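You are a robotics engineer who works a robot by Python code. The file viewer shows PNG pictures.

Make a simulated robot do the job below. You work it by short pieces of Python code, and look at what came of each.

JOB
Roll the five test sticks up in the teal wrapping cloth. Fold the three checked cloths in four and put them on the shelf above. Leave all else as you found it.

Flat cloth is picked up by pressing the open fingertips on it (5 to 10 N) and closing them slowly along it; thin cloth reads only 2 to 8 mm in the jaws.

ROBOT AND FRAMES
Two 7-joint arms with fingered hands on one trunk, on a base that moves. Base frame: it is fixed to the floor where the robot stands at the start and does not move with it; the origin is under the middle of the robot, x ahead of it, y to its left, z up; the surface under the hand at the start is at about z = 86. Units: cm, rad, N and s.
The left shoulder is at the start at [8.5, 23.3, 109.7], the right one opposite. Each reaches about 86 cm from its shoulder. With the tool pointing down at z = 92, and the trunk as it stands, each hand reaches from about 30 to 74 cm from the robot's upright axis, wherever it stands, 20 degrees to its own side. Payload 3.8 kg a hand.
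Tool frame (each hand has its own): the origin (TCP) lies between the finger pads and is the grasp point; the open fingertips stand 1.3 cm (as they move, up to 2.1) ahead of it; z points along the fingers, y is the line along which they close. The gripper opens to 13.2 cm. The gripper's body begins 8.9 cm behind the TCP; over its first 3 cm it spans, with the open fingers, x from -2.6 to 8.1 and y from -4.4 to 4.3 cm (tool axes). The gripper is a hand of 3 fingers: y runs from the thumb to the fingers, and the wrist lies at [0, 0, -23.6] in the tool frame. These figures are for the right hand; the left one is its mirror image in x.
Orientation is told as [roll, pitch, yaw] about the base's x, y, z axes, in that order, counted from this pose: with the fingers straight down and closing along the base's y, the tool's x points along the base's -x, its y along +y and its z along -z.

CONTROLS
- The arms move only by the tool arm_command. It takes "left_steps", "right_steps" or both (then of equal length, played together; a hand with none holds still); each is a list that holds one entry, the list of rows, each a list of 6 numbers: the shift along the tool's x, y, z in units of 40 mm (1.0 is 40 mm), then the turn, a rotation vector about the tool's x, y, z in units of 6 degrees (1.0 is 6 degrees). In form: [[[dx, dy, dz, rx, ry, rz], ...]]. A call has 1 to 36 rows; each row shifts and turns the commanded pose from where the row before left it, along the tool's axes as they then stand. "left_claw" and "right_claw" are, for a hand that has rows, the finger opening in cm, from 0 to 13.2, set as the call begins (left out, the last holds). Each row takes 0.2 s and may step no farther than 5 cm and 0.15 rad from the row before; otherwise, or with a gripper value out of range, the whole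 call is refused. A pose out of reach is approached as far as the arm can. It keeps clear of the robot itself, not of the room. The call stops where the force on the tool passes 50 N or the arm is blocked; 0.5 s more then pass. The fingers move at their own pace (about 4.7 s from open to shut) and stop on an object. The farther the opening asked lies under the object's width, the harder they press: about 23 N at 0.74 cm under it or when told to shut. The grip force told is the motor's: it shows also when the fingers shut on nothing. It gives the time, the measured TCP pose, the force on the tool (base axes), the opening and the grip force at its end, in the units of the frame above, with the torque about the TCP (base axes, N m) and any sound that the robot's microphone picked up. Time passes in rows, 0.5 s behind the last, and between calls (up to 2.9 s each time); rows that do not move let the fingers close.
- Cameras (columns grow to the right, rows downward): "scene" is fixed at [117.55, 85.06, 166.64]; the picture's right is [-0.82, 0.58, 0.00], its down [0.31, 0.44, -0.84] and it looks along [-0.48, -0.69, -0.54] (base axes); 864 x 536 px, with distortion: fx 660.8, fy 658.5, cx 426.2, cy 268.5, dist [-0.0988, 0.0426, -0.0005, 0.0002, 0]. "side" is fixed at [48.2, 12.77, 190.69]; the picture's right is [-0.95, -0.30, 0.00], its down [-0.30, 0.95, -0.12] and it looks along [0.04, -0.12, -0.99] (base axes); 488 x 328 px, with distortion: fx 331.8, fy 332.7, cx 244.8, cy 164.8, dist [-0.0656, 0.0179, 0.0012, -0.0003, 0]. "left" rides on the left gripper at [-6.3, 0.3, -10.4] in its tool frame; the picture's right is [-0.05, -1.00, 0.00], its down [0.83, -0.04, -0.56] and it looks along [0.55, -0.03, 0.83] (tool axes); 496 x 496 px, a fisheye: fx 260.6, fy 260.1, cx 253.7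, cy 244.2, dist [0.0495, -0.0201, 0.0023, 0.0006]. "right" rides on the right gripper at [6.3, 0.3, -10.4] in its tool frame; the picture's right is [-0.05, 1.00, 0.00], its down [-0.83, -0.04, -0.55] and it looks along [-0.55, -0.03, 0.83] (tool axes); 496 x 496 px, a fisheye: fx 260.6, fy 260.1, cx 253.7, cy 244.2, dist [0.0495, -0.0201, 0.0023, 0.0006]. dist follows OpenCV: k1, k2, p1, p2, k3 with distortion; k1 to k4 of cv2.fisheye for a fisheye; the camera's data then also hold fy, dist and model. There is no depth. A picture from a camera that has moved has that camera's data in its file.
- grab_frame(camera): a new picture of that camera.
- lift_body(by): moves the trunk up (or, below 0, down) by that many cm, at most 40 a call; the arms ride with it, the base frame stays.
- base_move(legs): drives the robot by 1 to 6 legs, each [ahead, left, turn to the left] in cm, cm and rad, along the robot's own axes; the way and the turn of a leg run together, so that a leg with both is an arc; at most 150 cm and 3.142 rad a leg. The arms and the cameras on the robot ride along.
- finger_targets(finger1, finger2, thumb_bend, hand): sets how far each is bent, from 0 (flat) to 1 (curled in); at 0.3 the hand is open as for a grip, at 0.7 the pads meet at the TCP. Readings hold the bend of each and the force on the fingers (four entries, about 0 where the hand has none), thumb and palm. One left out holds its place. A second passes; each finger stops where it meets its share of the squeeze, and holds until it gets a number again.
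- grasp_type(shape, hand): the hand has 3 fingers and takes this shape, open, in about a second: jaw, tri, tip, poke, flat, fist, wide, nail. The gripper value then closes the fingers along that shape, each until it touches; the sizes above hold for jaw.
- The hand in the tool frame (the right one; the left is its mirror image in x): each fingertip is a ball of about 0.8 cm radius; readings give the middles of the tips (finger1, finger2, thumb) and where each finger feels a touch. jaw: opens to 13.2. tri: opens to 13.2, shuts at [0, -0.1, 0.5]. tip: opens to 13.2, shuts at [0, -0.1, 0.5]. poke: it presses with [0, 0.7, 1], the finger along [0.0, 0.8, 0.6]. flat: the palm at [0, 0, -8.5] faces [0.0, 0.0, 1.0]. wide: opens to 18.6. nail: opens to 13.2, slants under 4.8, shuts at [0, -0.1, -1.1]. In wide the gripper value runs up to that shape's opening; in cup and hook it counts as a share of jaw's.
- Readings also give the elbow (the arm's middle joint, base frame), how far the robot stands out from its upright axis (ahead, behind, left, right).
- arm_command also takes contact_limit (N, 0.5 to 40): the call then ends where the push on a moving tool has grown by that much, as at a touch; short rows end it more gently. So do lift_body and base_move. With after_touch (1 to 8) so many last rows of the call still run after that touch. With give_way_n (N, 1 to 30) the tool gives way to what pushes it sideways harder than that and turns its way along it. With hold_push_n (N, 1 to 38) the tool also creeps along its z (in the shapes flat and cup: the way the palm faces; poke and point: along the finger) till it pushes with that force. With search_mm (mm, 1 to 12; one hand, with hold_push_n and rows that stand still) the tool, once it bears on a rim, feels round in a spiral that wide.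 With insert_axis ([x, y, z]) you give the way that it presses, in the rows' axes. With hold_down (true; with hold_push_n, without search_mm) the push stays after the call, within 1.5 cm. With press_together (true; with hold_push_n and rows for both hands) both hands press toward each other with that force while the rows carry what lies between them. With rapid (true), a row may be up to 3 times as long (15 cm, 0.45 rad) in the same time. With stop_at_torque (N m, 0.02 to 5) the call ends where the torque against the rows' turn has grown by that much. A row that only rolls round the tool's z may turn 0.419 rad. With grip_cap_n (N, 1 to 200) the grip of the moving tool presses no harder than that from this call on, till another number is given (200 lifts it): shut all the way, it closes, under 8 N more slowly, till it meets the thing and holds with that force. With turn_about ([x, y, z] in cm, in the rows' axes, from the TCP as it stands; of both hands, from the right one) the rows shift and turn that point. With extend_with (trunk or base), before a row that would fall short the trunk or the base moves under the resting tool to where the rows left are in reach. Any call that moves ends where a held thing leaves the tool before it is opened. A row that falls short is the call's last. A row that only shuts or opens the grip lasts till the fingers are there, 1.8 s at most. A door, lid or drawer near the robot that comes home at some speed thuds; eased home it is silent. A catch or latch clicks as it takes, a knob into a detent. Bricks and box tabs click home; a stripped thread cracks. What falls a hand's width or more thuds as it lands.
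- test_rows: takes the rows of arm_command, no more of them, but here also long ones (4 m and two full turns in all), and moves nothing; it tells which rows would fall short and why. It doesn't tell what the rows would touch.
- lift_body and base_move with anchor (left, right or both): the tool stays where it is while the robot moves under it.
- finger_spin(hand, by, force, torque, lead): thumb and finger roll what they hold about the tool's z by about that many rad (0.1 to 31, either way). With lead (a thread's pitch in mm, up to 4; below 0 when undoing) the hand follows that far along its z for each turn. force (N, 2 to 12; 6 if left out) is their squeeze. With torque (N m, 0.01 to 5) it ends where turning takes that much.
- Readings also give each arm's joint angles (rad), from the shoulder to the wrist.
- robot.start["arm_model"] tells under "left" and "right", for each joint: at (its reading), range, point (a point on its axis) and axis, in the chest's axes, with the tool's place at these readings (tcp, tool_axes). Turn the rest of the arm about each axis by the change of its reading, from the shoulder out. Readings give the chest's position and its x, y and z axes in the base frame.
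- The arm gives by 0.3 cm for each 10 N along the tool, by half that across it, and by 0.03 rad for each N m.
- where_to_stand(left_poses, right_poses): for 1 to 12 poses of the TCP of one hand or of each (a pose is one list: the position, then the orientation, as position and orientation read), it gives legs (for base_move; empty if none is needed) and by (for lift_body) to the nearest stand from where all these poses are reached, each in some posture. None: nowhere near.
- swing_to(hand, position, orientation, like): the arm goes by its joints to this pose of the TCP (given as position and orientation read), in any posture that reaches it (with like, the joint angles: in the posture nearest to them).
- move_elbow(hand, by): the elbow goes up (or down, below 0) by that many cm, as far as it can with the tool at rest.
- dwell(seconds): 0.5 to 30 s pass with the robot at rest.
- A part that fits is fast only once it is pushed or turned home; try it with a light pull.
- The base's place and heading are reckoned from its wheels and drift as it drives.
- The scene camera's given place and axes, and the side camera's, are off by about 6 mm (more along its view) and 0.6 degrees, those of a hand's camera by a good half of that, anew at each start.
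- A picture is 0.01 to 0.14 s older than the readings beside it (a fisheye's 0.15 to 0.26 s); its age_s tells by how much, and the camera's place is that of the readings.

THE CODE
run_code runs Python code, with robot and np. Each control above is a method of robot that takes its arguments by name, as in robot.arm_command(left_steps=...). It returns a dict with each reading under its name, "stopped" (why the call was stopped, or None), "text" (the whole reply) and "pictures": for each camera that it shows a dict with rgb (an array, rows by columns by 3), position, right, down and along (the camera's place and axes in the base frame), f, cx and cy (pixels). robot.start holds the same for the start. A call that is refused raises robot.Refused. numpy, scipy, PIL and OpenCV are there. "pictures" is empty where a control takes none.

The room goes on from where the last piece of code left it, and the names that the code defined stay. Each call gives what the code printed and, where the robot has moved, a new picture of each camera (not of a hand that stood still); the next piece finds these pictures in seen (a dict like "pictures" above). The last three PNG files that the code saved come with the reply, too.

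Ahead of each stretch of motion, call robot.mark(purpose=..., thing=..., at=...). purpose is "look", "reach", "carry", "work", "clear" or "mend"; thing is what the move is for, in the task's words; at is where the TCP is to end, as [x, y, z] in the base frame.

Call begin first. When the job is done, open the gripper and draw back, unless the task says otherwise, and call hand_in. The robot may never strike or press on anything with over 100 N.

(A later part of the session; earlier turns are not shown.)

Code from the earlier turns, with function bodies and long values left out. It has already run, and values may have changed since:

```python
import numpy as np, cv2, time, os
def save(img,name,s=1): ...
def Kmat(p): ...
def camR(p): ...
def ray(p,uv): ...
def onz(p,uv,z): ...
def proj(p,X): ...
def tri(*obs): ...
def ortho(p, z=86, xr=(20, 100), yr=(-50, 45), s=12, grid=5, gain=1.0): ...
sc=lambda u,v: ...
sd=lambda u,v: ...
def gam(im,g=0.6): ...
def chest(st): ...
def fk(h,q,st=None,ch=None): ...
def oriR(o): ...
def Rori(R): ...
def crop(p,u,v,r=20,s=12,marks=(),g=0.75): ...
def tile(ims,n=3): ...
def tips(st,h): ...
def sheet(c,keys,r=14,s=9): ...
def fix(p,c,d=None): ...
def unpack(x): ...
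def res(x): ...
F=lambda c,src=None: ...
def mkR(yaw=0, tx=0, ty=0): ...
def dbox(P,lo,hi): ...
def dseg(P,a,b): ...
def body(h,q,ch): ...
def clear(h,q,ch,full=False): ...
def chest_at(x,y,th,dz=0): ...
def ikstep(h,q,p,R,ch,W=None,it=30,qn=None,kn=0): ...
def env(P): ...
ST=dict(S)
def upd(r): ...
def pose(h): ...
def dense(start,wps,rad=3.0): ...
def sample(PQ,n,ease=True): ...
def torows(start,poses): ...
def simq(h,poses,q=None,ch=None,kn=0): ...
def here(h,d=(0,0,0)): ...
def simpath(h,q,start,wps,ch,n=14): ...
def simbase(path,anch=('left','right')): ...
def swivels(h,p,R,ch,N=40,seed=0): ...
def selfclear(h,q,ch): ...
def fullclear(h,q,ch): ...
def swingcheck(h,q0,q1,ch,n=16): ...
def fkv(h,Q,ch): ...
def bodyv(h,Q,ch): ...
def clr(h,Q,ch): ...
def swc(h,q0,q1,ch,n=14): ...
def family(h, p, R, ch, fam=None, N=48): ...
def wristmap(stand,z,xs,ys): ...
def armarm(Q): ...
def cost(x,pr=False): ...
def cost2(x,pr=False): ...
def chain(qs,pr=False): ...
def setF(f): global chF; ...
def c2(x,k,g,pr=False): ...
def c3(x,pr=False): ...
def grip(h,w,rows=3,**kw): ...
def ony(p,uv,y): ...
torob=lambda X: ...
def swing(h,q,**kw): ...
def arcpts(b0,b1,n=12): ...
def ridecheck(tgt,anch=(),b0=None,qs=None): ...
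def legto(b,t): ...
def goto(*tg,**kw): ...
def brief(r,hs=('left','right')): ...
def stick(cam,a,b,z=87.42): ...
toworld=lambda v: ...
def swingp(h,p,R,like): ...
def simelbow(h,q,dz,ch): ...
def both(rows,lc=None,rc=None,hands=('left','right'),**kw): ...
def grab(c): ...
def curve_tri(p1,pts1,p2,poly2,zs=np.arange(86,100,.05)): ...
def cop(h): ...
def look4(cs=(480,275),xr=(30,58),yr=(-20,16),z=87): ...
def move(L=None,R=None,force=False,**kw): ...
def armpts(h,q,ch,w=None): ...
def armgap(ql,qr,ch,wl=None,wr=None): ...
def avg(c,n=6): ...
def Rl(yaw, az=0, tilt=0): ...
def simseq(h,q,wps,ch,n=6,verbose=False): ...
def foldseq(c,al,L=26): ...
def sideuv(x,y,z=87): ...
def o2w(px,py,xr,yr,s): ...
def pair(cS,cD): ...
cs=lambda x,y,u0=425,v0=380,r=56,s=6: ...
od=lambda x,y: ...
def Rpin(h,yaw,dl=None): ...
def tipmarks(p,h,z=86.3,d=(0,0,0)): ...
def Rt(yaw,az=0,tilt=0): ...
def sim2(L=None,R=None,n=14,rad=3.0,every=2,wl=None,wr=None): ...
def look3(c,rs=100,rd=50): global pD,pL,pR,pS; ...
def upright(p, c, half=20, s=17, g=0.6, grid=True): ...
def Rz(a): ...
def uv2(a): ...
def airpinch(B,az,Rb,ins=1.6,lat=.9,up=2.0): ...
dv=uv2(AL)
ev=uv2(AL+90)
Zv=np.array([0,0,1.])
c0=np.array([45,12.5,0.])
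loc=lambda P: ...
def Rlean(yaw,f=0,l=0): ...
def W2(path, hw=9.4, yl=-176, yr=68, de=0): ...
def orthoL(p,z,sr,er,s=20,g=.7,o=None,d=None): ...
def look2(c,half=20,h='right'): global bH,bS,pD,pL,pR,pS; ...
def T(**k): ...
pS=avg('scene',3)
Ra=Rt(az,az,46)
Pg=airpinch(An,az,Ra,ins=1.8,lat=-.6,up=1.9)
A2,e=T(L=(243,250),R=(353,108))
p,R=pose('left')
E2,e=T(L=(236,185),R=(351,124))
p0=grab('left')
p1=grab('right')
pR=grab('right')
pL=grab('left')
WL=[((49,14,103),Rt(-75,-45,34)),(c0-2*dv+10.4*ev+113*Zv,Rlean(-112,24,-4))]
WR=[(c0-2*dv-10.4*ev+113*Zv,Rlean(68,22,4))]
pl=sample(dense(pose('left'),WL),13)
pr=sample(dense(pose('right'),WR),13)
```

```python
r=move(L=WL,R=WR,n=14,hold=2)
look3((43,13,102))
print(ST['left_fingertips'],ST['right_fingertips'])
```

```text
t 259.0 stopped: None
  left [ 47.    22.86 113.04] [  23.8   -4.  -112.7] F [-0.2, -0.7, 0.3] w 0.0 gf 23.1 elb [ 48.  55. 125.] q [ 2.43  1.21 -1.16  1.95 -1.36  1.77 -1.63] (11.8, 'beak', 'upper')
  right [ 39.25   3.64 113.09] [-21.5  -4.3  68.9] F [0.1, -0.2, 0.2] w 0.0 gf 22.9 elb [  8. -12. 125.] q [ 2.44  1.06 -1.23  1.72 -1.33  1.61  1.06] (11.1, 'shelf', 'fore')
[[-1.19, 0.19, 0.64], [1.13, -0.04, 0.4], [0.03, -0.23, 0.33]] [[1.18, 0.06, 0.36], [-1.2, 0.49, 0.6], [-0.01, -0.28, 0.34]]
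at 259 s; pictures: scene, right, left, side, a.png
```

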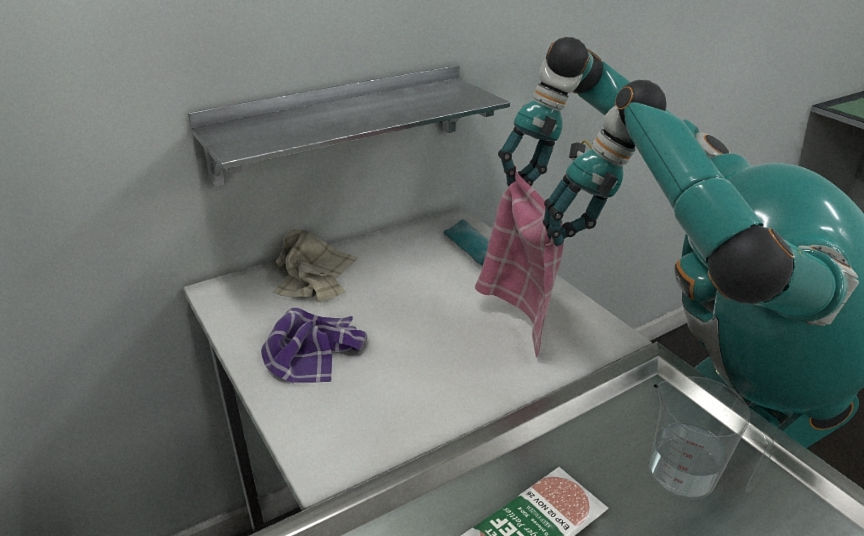

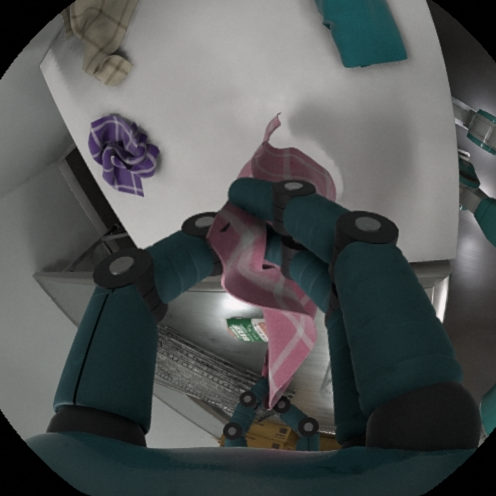

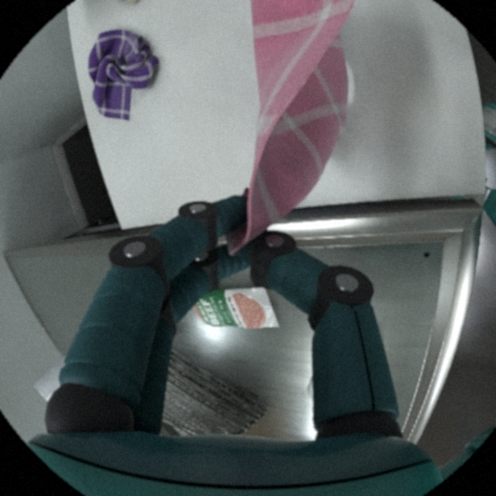

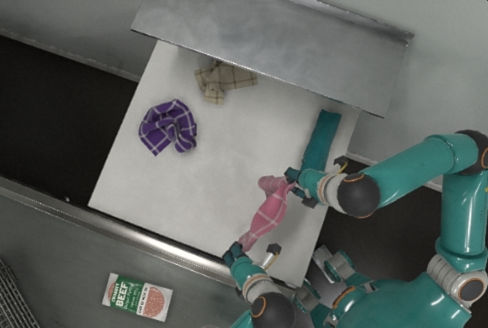

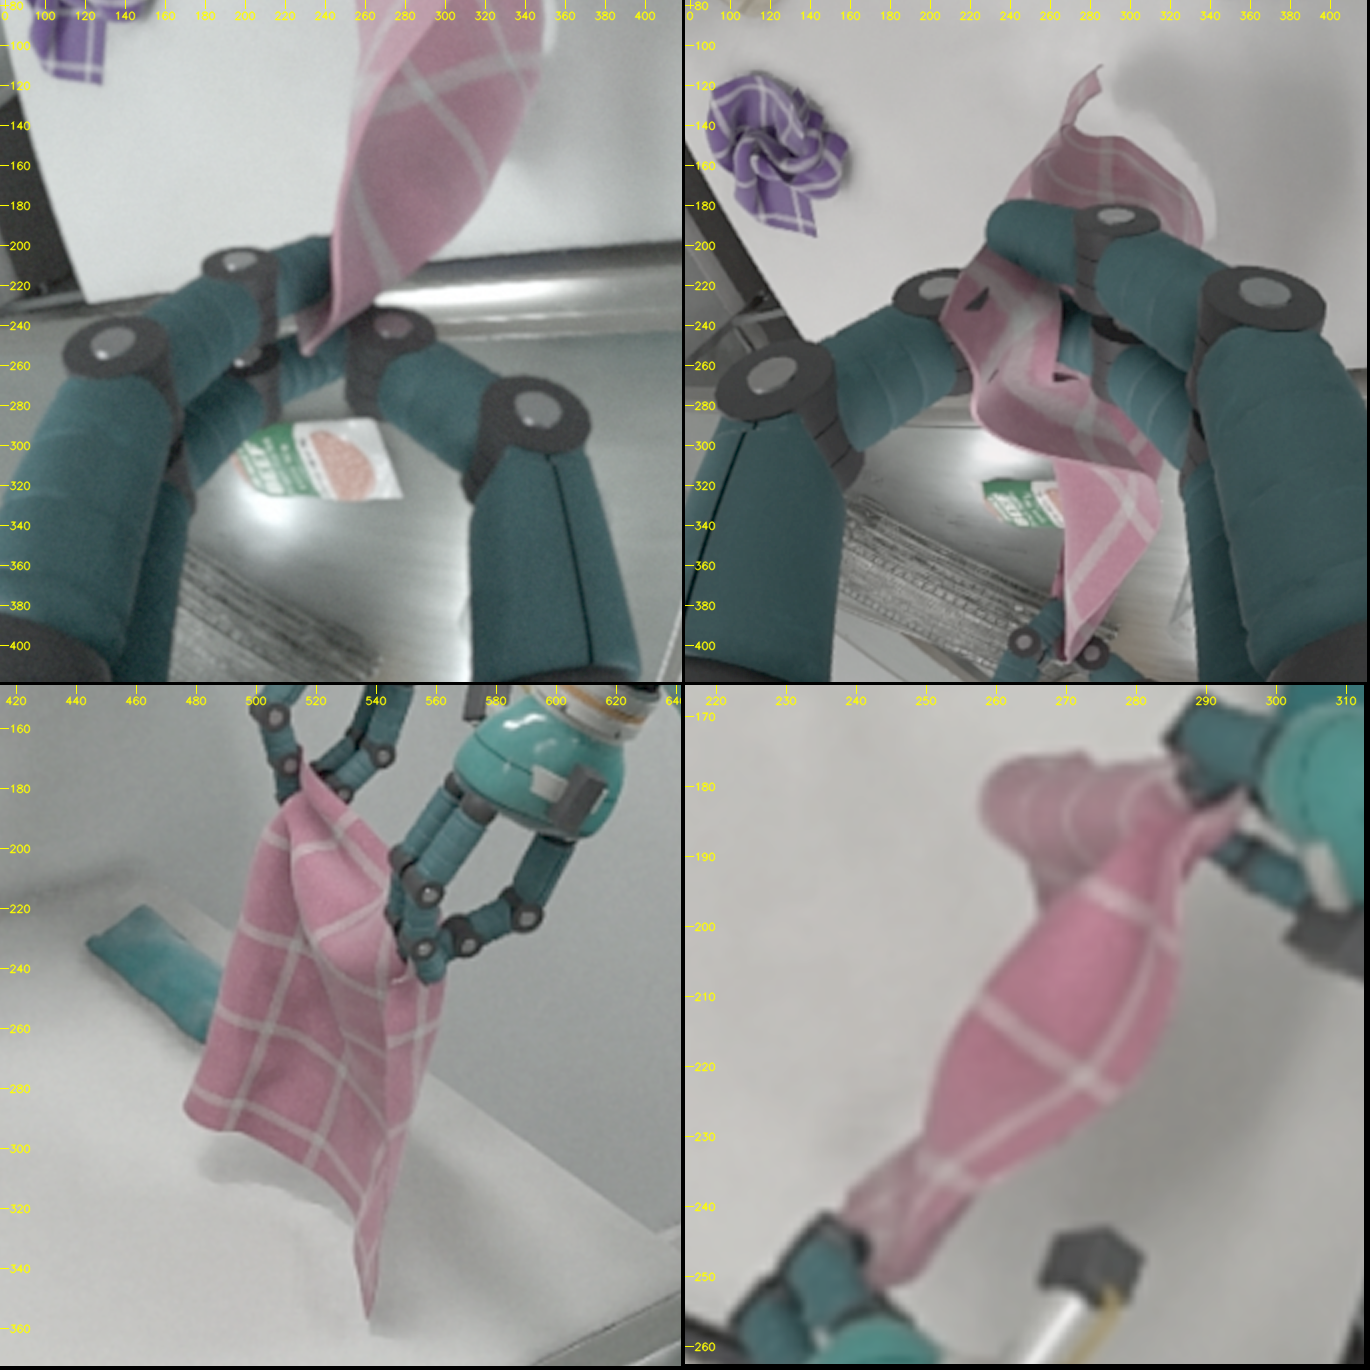

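```python
WL=[(c0-2.5*dv+11.3*ev+112.5*Zv,Rlean(-112,22,-2))]
WR=[(c0-2.5*dv-11.3*ev+112.5*Zv,Rlean(68,14,2))]
r=move(L=WL,R=WR,n=3,hold=3)
look3((43,13,102))
print(ST['left_fingertips'],ST['right_fingertips'])
```

```text
t 262.8 stopped: None
  left [ 46.95  23.91 112.52] [  22.    -1.9 -112.4] F [-0.4, -0.5, 0.0] w 0.0 gf 22.8 elb [ 48.  55. 125.] q [ 2.42  1.21 -1.17  1.95 -1.34  1.8  -1.64] (11.7, 'beak', 'upper')
  right [ 38.41   3.   112.49] [-14.4  -1.9  68.2] F [0.2, -0.1, 0.0] w 0.0 gf 22.7 elb [  9. -11. 125.] q [ 2.44  1.02 -1.25  1.62 -1.26  1.71  1.01] (10.4, 'shelf', 'fore')
[[-1.19, 0.19, 0.64], [1.13, -0.04, 0.4], [0.03, -0.23, 0.33]] [[1.21, 0.03, 0.32], [-1.2, 0.49, 0.6], [-0.01, -0.28, 0.34]]
at 263 s; pictures: scene, right, left, side, a.png
```

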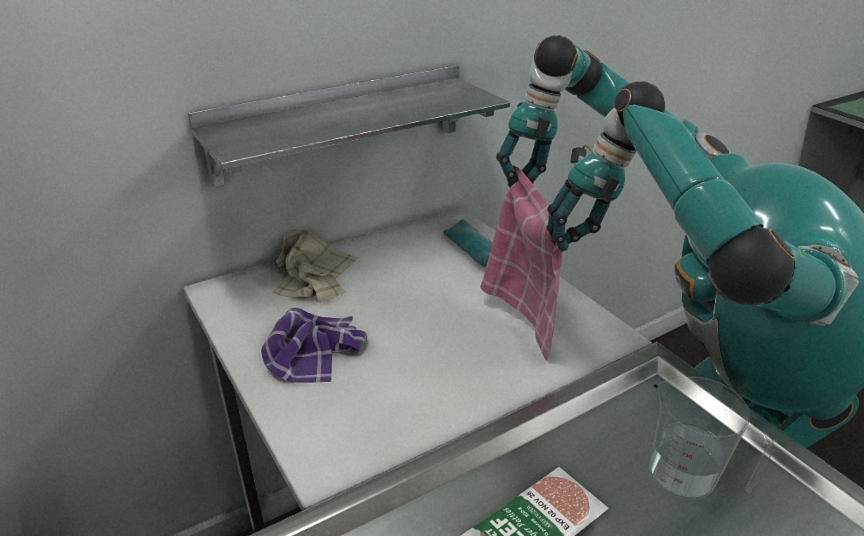

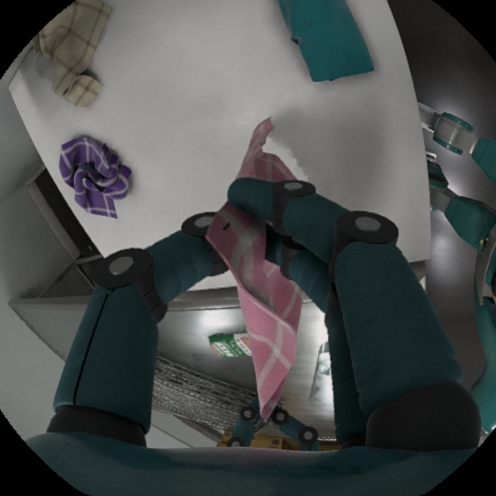

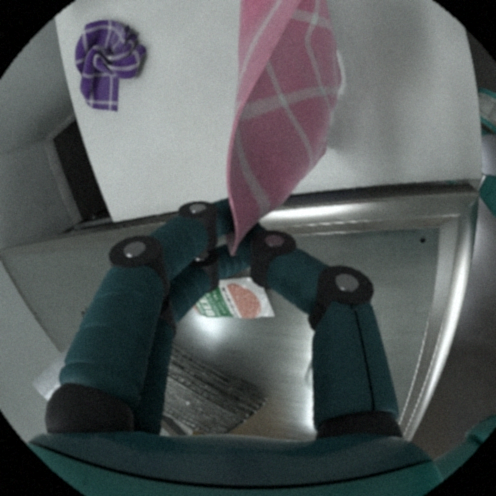

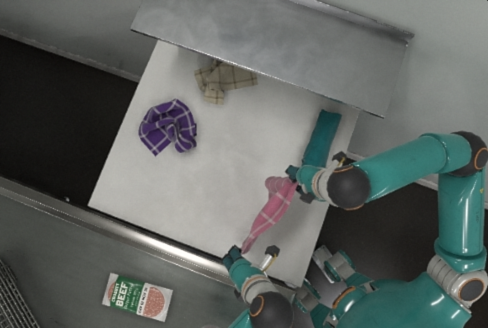

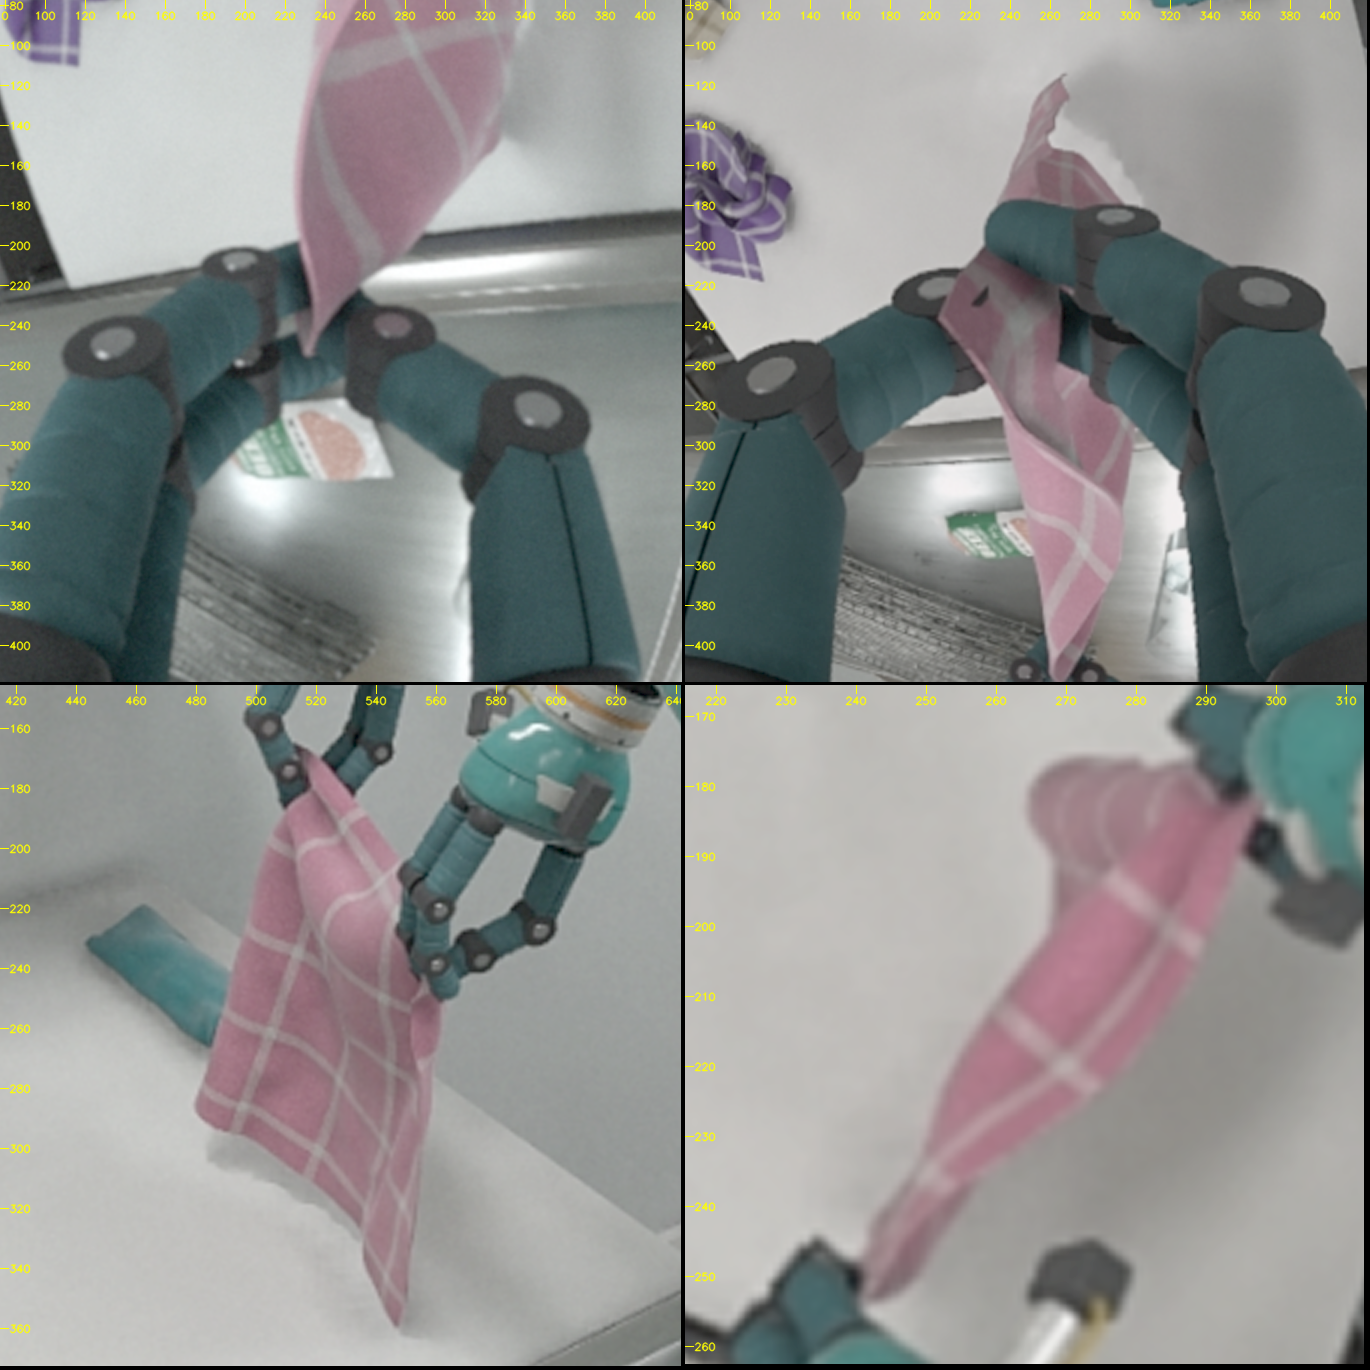

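```python
for nm,k in[('C',dict(R=(267,115),D=(285,177))),('lobe',dict(S=(481,288),D=(265,182))),('lobe',dict(S=(484,293),R=(258,150))),('D',dict(S=(548,359),L=(328,150)))]:
    P,e=T(**k); print(nm,loc(P),e)
print([loc(onz(pS,uv,88.5)) for uv in[(481,288),(495,294),(519,309),(535,330),(548,359)]], loc(onz(pR,(267,115),89.5)),loc(onz(pR,(258,150),89.5)))
```

```text
C [ -0.2 -13.   94.8] [0.45, 0.45]
lobe [ 3.4 -8.4 90.8] [0.31, 0.31]
lobe [ 2.8 -8.2 89.7] [0.27, 0.27]
D [-3.5 10.8 87.1] [0.29, 0.29]
[array([  2.6, -11.7,  88.5]), array([ 0.4, -9.1, 88.5]), array([-2.6, -3.2, 88.5]), array([-3.3,  3.8, 88.5]), array([-2.5, 12.2, 88.5])] [  1.3 -12.6  89.5] [ 2.6 -8.  89.5]
at 263 s; pictures: none, as the robot has not moved
```

```python
def W2(path,hw,yl=-112,yr=68,de=0,fl=0):
    return ([(c0+s*dv+(hw+de)*ev+z*Zv,Rlean(yl,f+fl,0)) for s,z,f in path],[(c0+s*dv+(de-hw)*ev+z*Zv,Rlean(yr,f,0)) for s,z,f in path])
WL,WR=W2([(-2,110,15),(2,105,14),(10,98.5,17),(17.5,95,27)],11.65)
Q=sim2(WL,WR,n=13,every=3,rad=1.5)
assert max(s[0][5] for s in Q['left'])<1.97
r=move(L=WL,R=WR,n=13,rad=1.5,hold=1)
pL=avg('left',2); pR=avg('right',2); pS=avg('scene',3); pD=avg('side',3)
save(tile([orthoL(p,86.2,(-6,26),(-17,17),20) for p in(pS,pD,pL,pR)],2),'a.png')
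```

```text
l [ 49.  23. 108.] q[ 2.33  1.19 -1.21  1.87 -1.33  1.78 -1.71] e0.0 (10.5, 'beak', 'upper') self19 | r [ 41.   2. 107.] q[ 2.36  0.99 -1.31  1.63 -1.35  1.64  0.99] e0.0 (7.8, 'shelf', 'fore') self17 |  (10.0, 'cam', 'hand')
l [ 54.  22. 103.] q[ 2.22  1.17 -1.27  1.8  -1.46  1.67 -1.81] e0.0 (8.9, 'beak', 'upper') self19 | r [ 45.  -0. 102.] q[ 2.28  0.91 -1.36  1.51 -1.45  1.54  0.92] e0.0 (5.0, 'shelf', 'fore') self16 |  (10.0, 'cam', 'hand')
l [59. 19. 98.] q[ 2.13  1.12 -1.33  1.68 -1.6   1.56 -1.91] e0.0 (7.6, 'beak', 'upper') self18 | r [51. -2. 98.] q[ 2.21  0.81 -1.4   1.34 -1.54  1.43  0.83] e0.0 (4.1, 'shelf', 'fore') self16 |  (10.0, 'cam', 'hand')
l [65. 17. 95.] q[ 2.07  1.08 -1.37  1.58 -1.78  1.41 -1.95] e0.0 (6.6, 'beak', 'upper') self18 | r [56. -5. 95.] q[ 2.15  0.73 -1.43  1.2  -1.67  1.26  0.79] e0.0 (4.6, 'shelf', 'fore') self15 |  (10.0, 'cam', 'hand')
l [66. 17. 95.] q[ 2.07  1.07 -1.38  1.57 -1.81  1.39 -1.95] e0.0 (6.4, 'beak', 'upper') self18 | r [57. -5. 95.] q[ 2.15  0.72 -1.43  1.18 -1.69  1.24  0.78] e0.0 (4.7, 'shelf', 'fore') self15 |  (10.0, 'cam', 'hand')
t 267.1 stopped: None
  left [65.63 16.68 95.01] [  27.1    0.1 -112.1] F [-0.4, 0.1, 0.2] w 0.0 gf 22.8 elb [ 52.  50. 115.] q [ 2.07  1.07 -1.39  1.56 -1.8   1.38 -1.96] (6.5, 'beak', 'upper')
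  right [56.88 -4.91 95.01] [-27.1   0.1  67.8] F [-0.1, -0.1, 0.1] w 0.0 gf 22.6 elb [ 18.  -8. 115.] q [ 2.15  0.72 -1.44  1.18 -1.69  1.23  0.79] (4.8, 'shelf', 'fore')
at 267 s; pictures: scene, right, left, side, a.png
```

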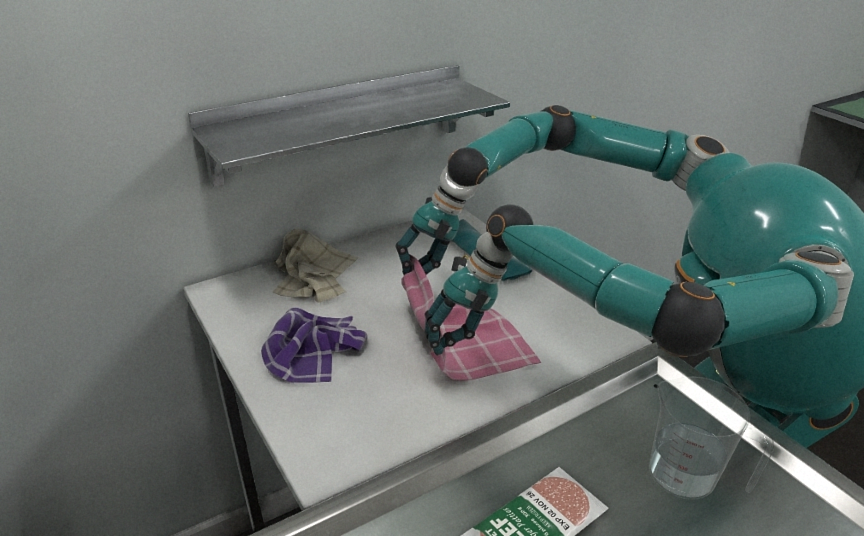

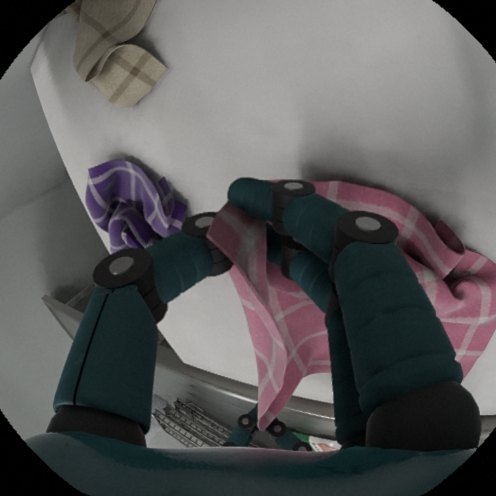

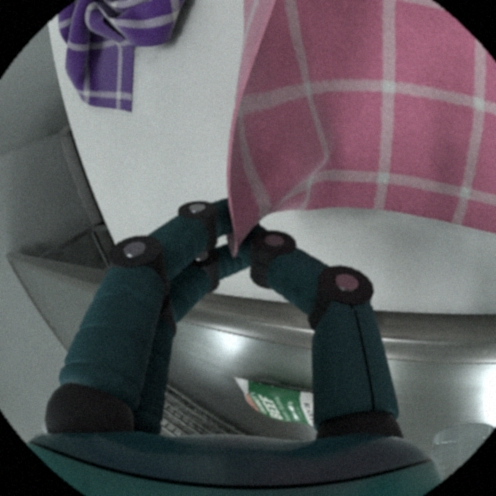

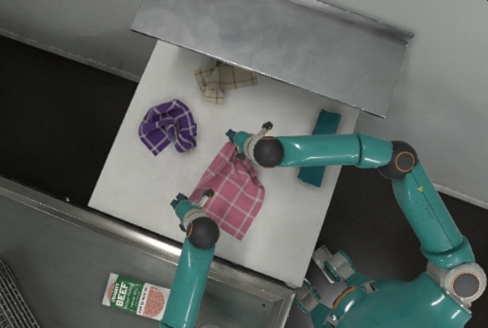

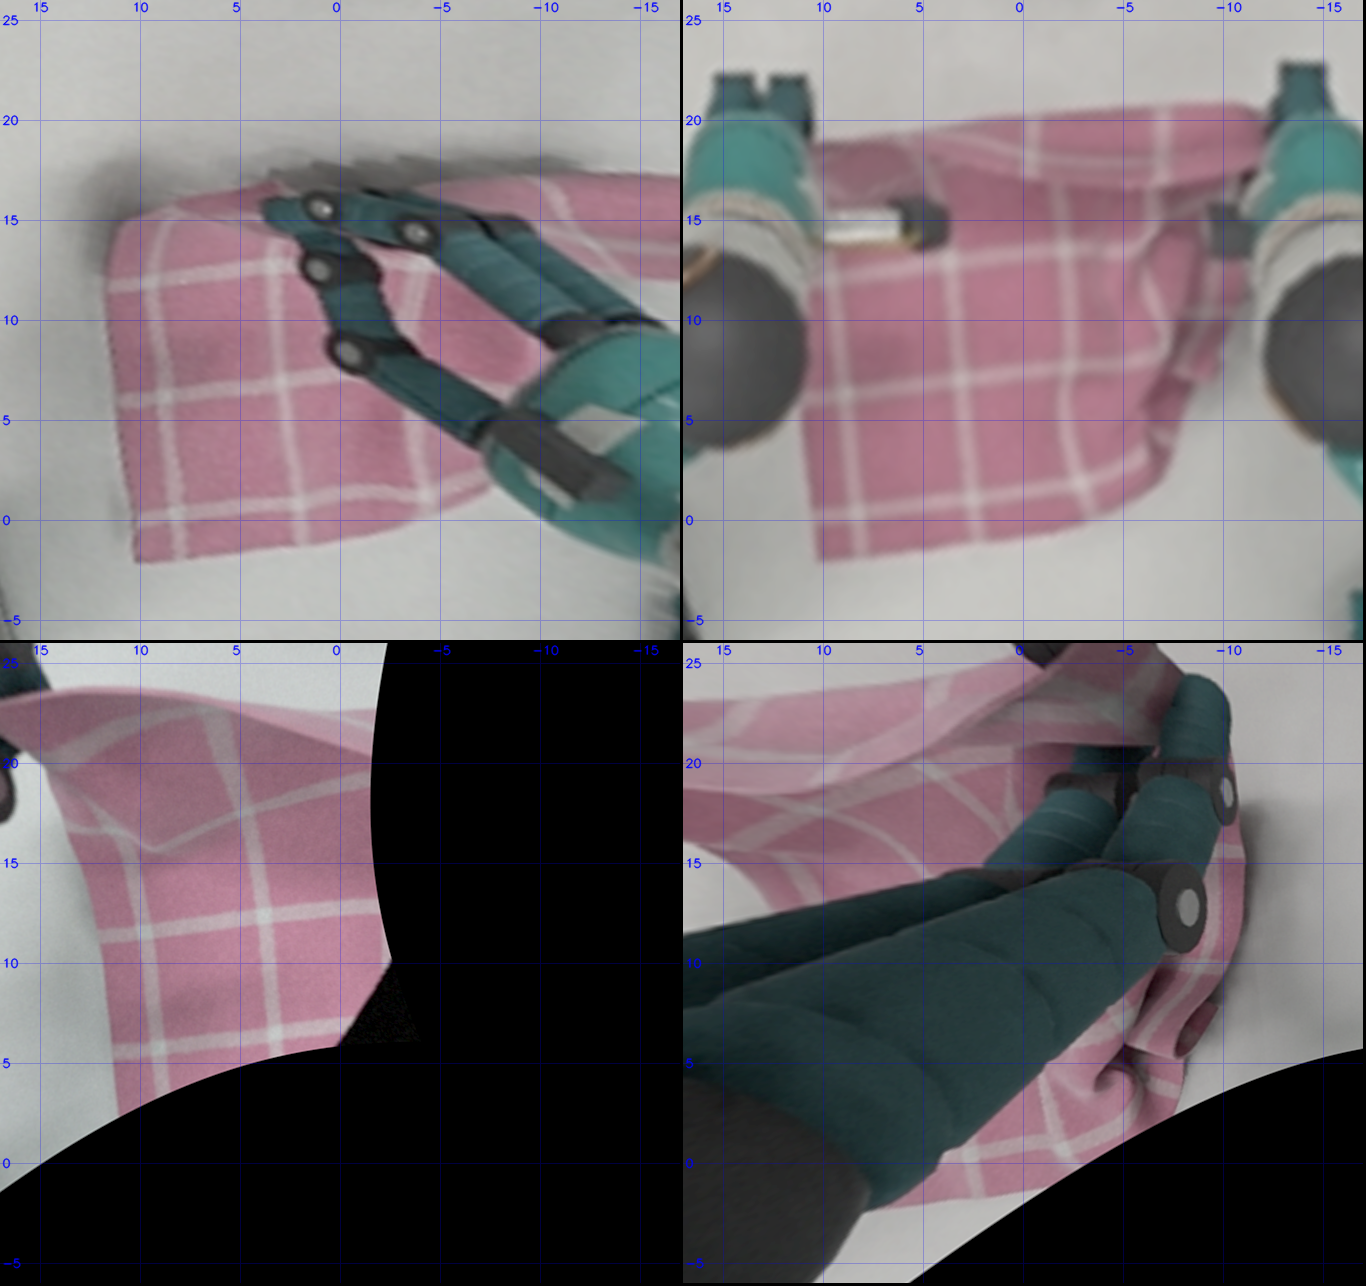

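```python
robot.mark(purpose='mend',thing='pink checked cloth',at=list((c0-6*dv+113*Zv).round(1)))
hw=11.7
WL=[(c0+8*dv+hw*ev+109*Zv,Rlean(-112,24,0)),(c0-6*dv+hw*ev+113.5*Zv,Rlean(-112,24,0))]
WR=[(c0+8*dv-hw*ev+109*Zv,Rlean(58,20,0)),(c0-6*dv-hw*ev+113.5*Zv,Rlean(48,6,0))]
Q=sim2(WL,WR,n=12,every=3)
assert max(s[0][5] for h in Q for s in Q[h])<1.97
r=move(L=WL,R=WR,n=12,hold=4)
look3((40,14,102))
```

```text
l [ 62.  18. 101.] q[ 2.17  1.12 -1.34  1.66 -1.7   1.52 -1.92] e0.0 (8.2, 'beak', 'upper') self18 | r [ 53.  -3. 101.] q[ 2.24  0.8  -1.39  1.29 -1.59  1.39  0.89] e0.0 (4.5, 'shelf', 'fore') self15 |  (10.0, 'cam', 'hand')
l [ 57.  20. 108.] q[ 2.31  1.16 -1.28  1.72 -1.56  1.68 -1.87] e0.0 (10.2, 'beak', 'upper') self18 | r [ 48.  -1. 108.] q[ 2.36  0.86 -1.34  1.34 -1.46  1.57  0.99] e0.0 (6.6, 'shelf', 'fore') self16 |  (10.1, 'cam', 'hand')
l [ 50.  23. 112.] q[ 2.4   1.2  -1.21  1.92 -1.42  1.79 -1.69] e0.0 (11.5, 'beak', 'upper') self19 | r [ 41.   2. 112.] q[ 2.43  0.95 -1.3   1.48 -1.29  1.74  1.2 ] e0.0 (9.2, 'shelf', 'fore') self16 |  (10.2, 'cam', 'hand')
l [ 44.  26. 113.] q[ 2.49  1.21 -1.16  2.04 -1.28  1.85 -1.53] e0.0 (12.5, 'beak', 'upper') self18 | r [ 35.   4. 114.] q[ 2.48  1.   -1.27  1.58 -1.13  1.84  1.36] e0.0 (11.3, 'shelf', 'fore') self17 |  (10.4, 'cam', 'hand')
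t 270.6 stopped: None
  left [ 43.8   25.63 113.53] [  24.     0.  -112.1] F [-0.2, -0.6, -0.3] w 0.0 gf 23.4 elb [ 47.  56. 127.] q [ 2.55  1.22 -1.23  2.04 -1.26  1.81 -1.55] (12.9, 'beak', 'upper')
  right [ 35.05   3.78 113.51] [-5.7 -1.8 48.1] F [0.1, 0.1, -0.3] w 0.0 gf 22.6 elb [  9. -10. 126.] q [ 2.48  1.   -1.27  1.57 -1.13  1.84  1.36] (11.4, 'shelf', 'fore')
at 271 s; pictures: scene, right, left, side, a.png
```

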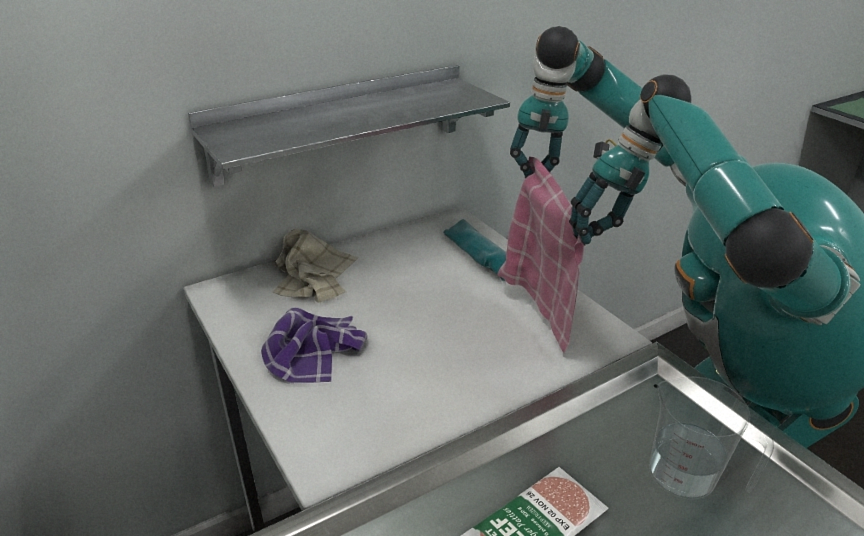

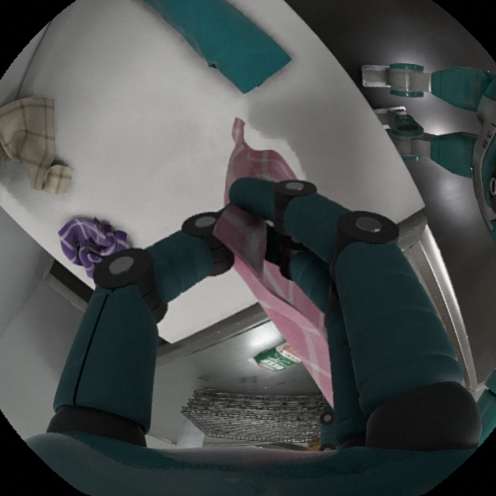

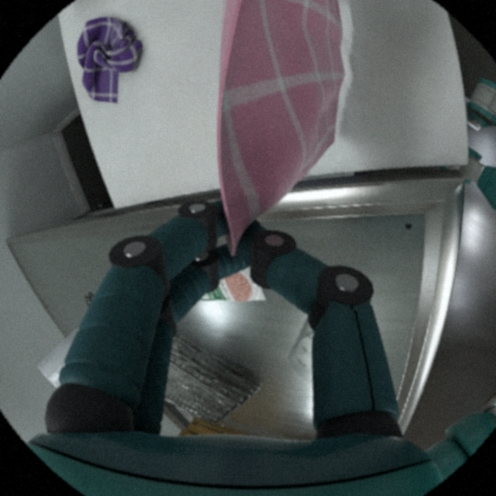

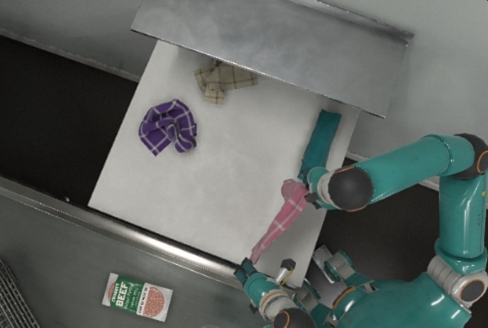

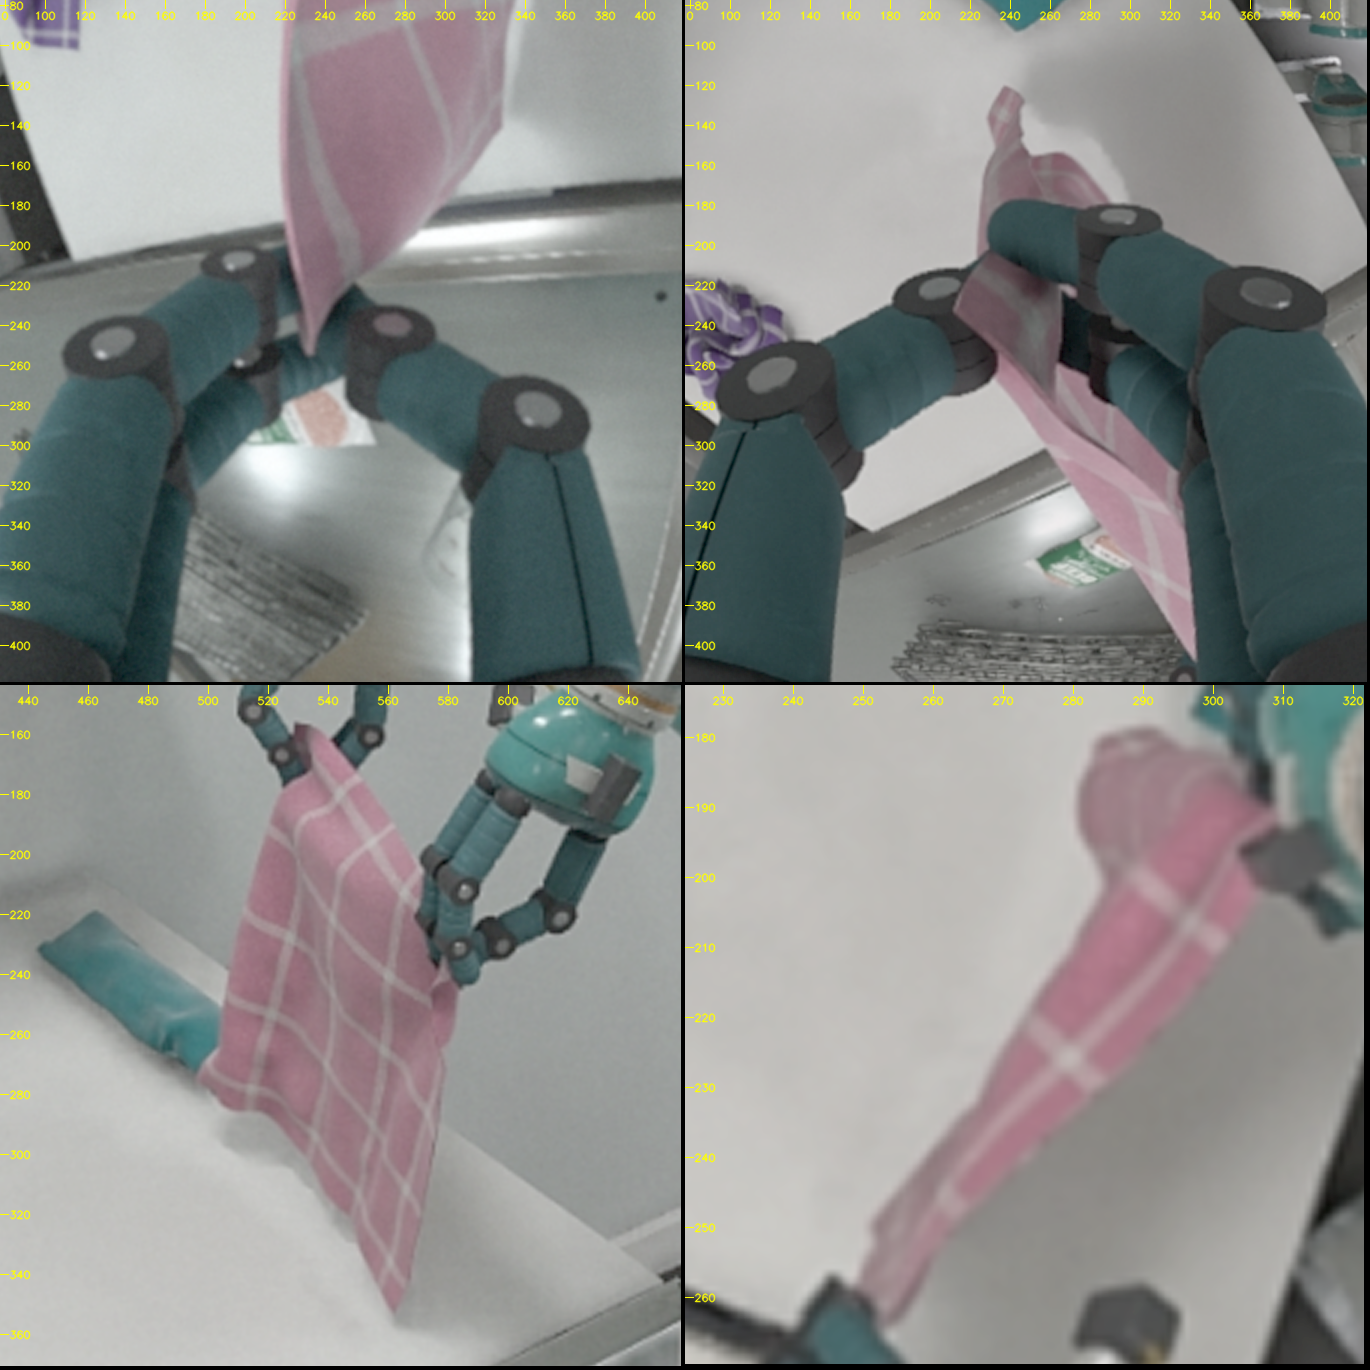

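```python
for nm,k in[('C',dict(R=(239,120),D=(290,179))),('lobe',dict(S=(497,274),D=(281,188))),('lobe',dict(S=(503,282),R=(247,152))),('val',dict(S=(520,286),R=(270,157))),('D',dict(S=(562,353),L=(329,141)))]:
    P,e=T(**k); print(nm,loc(P),e)
print([loc(onz(pS,uv,89.3)) for uv in[(497,274),(520,286),(535,309),(550,330),(562,353)]], loc(onz(pR,(239,120),90)),loc(onz(pR,(247,152),90)))
save(tile([crop(pS,520,295,r=42,s=8,g=.6),crop(pR,255,150,r=42,s=8,g=.6)],2),'a.png')
```

```text
C [ -2.4 -13.9  89.3] [0.14, 0.14]
lobe [ -0.9 -10.   92.5] [0.84, 0.84]
lobe [-1.7 -9.9 90.5] [0.31, 0.31]
val [-4.4 -8.1 90.4] [0.03, 0.03]
D [-6.2 10.9 88. ] [0.3, 0.3]
[array([ -1.9, -14.9,  89.3]), array([-5.1, -9.6, 89.3]), array([-5.2, -1.5, 89.3]), array([-5.6,  5.4, 89.3]), array([-5.2, 12. , 89.3])] [ -2.6 -13.9  90. ] [-1.9 -9.6 90. ]
at 271 s; pictures: a.png
```

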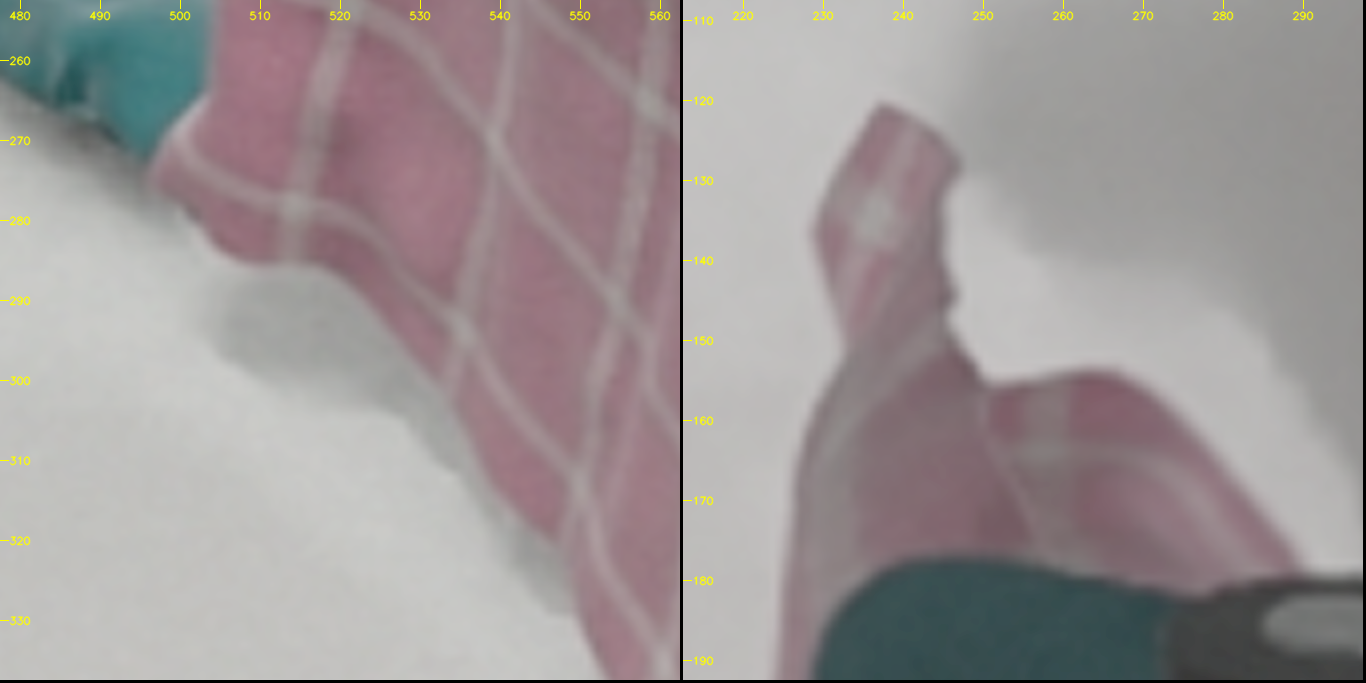

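```python
robot.mark(purpose='work',thing='pink checked cloth',at=list((c0+20*dv+95.5*Zv).round(1)))
WL=[(c0+s*dv+hw*ev+z*Zv,Rlean(-112,f,0)) for s,z,f in[(-4.5,111.4,23),(5.5,109.4,20),(13,103,20),(19.5,95.8,27)]]
WR=[(c0+s*dv-hw*ev+z*Zv,Rlean(y,f,0)) for s,z,f,y in[(-4.5,110.2,5,48),(5.5,108.2,8,50),(13,102.2,19,55),(19.5,95.5,30,60)]]
Q=sim2(WL,WR,n=18,every=3,rad=1.5)
assert max(s[0][5] for h in Q for s in Q[h])<1.97
r=move(L=WL,R=WR,n=18,rad=1.5,hold=1)
pL=avg('left',2); pR=avg('right',2); pS=avg('scene',3); pD=avg('side',3)
save(tile([orthoL(p,86.2,(-6,26),(-17,17),20) for p in(pS,pD,pL,pR)],2),'a.png')
```

```text
l [ 47.  24. 111.] q[ 2.46  1.22 -1.27  1.98 -1.34  1.76 -1.63] e0.0 (12.1, 'beak', 'upper') self19 | r [ 38.   3. 110.] q[ 2.42  0.97 -1.3   1.54 -1.19  1.78  1.31] e0.0 (8.9, 'shelf', 'fore') self17 |  (10.2, 'cam', 'hand')
l [ 53.  22. 110.] q[ 2.4   1.19 -1.31  1.8  -1.42  1.72 -1.8 ] e0.0 (11.3, 'beak', 'upper') self18 | r [ 43.   1. 109.] q[ 2.39  0.86 -1.33  1.32 -1.28  1.75  1.15] e0.0 (7.4, 'shelf', 'fore') self16 |  (10.2, 'cam', 'hand')
l [ 57.  20. 107.] q[ 2.33  1.15 -1.34  1.67 -1.49  1.66 -1.91] e0.0 (10.3, 'beak', 'upper') self18 | r [ 48.  -1. 106.] q[ 2.35  0.79 -1.36  1.19 -1.38  1.66  1.03] e0.0 (6.3, 'shelf', 'fore') self15 |  (10.1, 'cam', 'hand')
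l [ 61.  19. 103.] q[ 2.25  1.1  -1.38  1.55 -1.56  1.57 -2.  ] e0.0 (9.2, 'beak', 'upper') self18 | r [ 52.  -3. 103.] q[ 2.28  0.76 -1.39  1.17 -1.49  1.49  0.96] e0.0 (5.2, 'shelf', 'fore') self15 |  (10.1, 'cam', 'hand')
l [65. 17. 99.] q[ 2.18  1.07 -1.42  1.51 -1.67  1.45 -2.01] e0.0 (8.1, 'beak', 'upper') self18 | r [56. -5. 99.] q[ 2.21  0.73 -1.42  1.15 -1.61  1.31  0.92] e0.0 (4.7, 'shelf', 'fore') self15 |  (10.1, 'cam', 'hand')
l [67. 16. 96.] q[ 2.12  1.04 -1.45  1.46 -1.76  1.35 -2.02] e0.0 (7.2, 'beak', 'upper') self18 | r [59. -6. 95.] q[ 2.15  0.69 -1.45  1.12 -1.7   1.18  0.9 ] e0.0 (5.1, 'shelf', 'fore') self14 |  (10.1, 'cam', 'hand')
t 275.3 stopped: None
  left [67.52 16.12 95.75] [  26.9    0.  -112.1] F [-0.3, -1.2, 0.2] w 0.0 gf 22.7 elb [ 51.  49. 116.] q [ 2.11  1.04 -1.45  1.46 -1.76  1.34 -2.02] (7.2, 'beak', 'upper')
  right [58.76 -5.55 95.52] [-29.8  -4.1  61. ] F [-0.2, -0.1, 0.3] w 0.0 gf 23.1 elb [ 19.  -8. 115.] q [ 2.14  0.69 -1.43  1.12 -1.72  1.19  0.9 ] (5.1, 'shelf', 'fore')
at 275 s; pictures: scene, right, left, side, a.png
```

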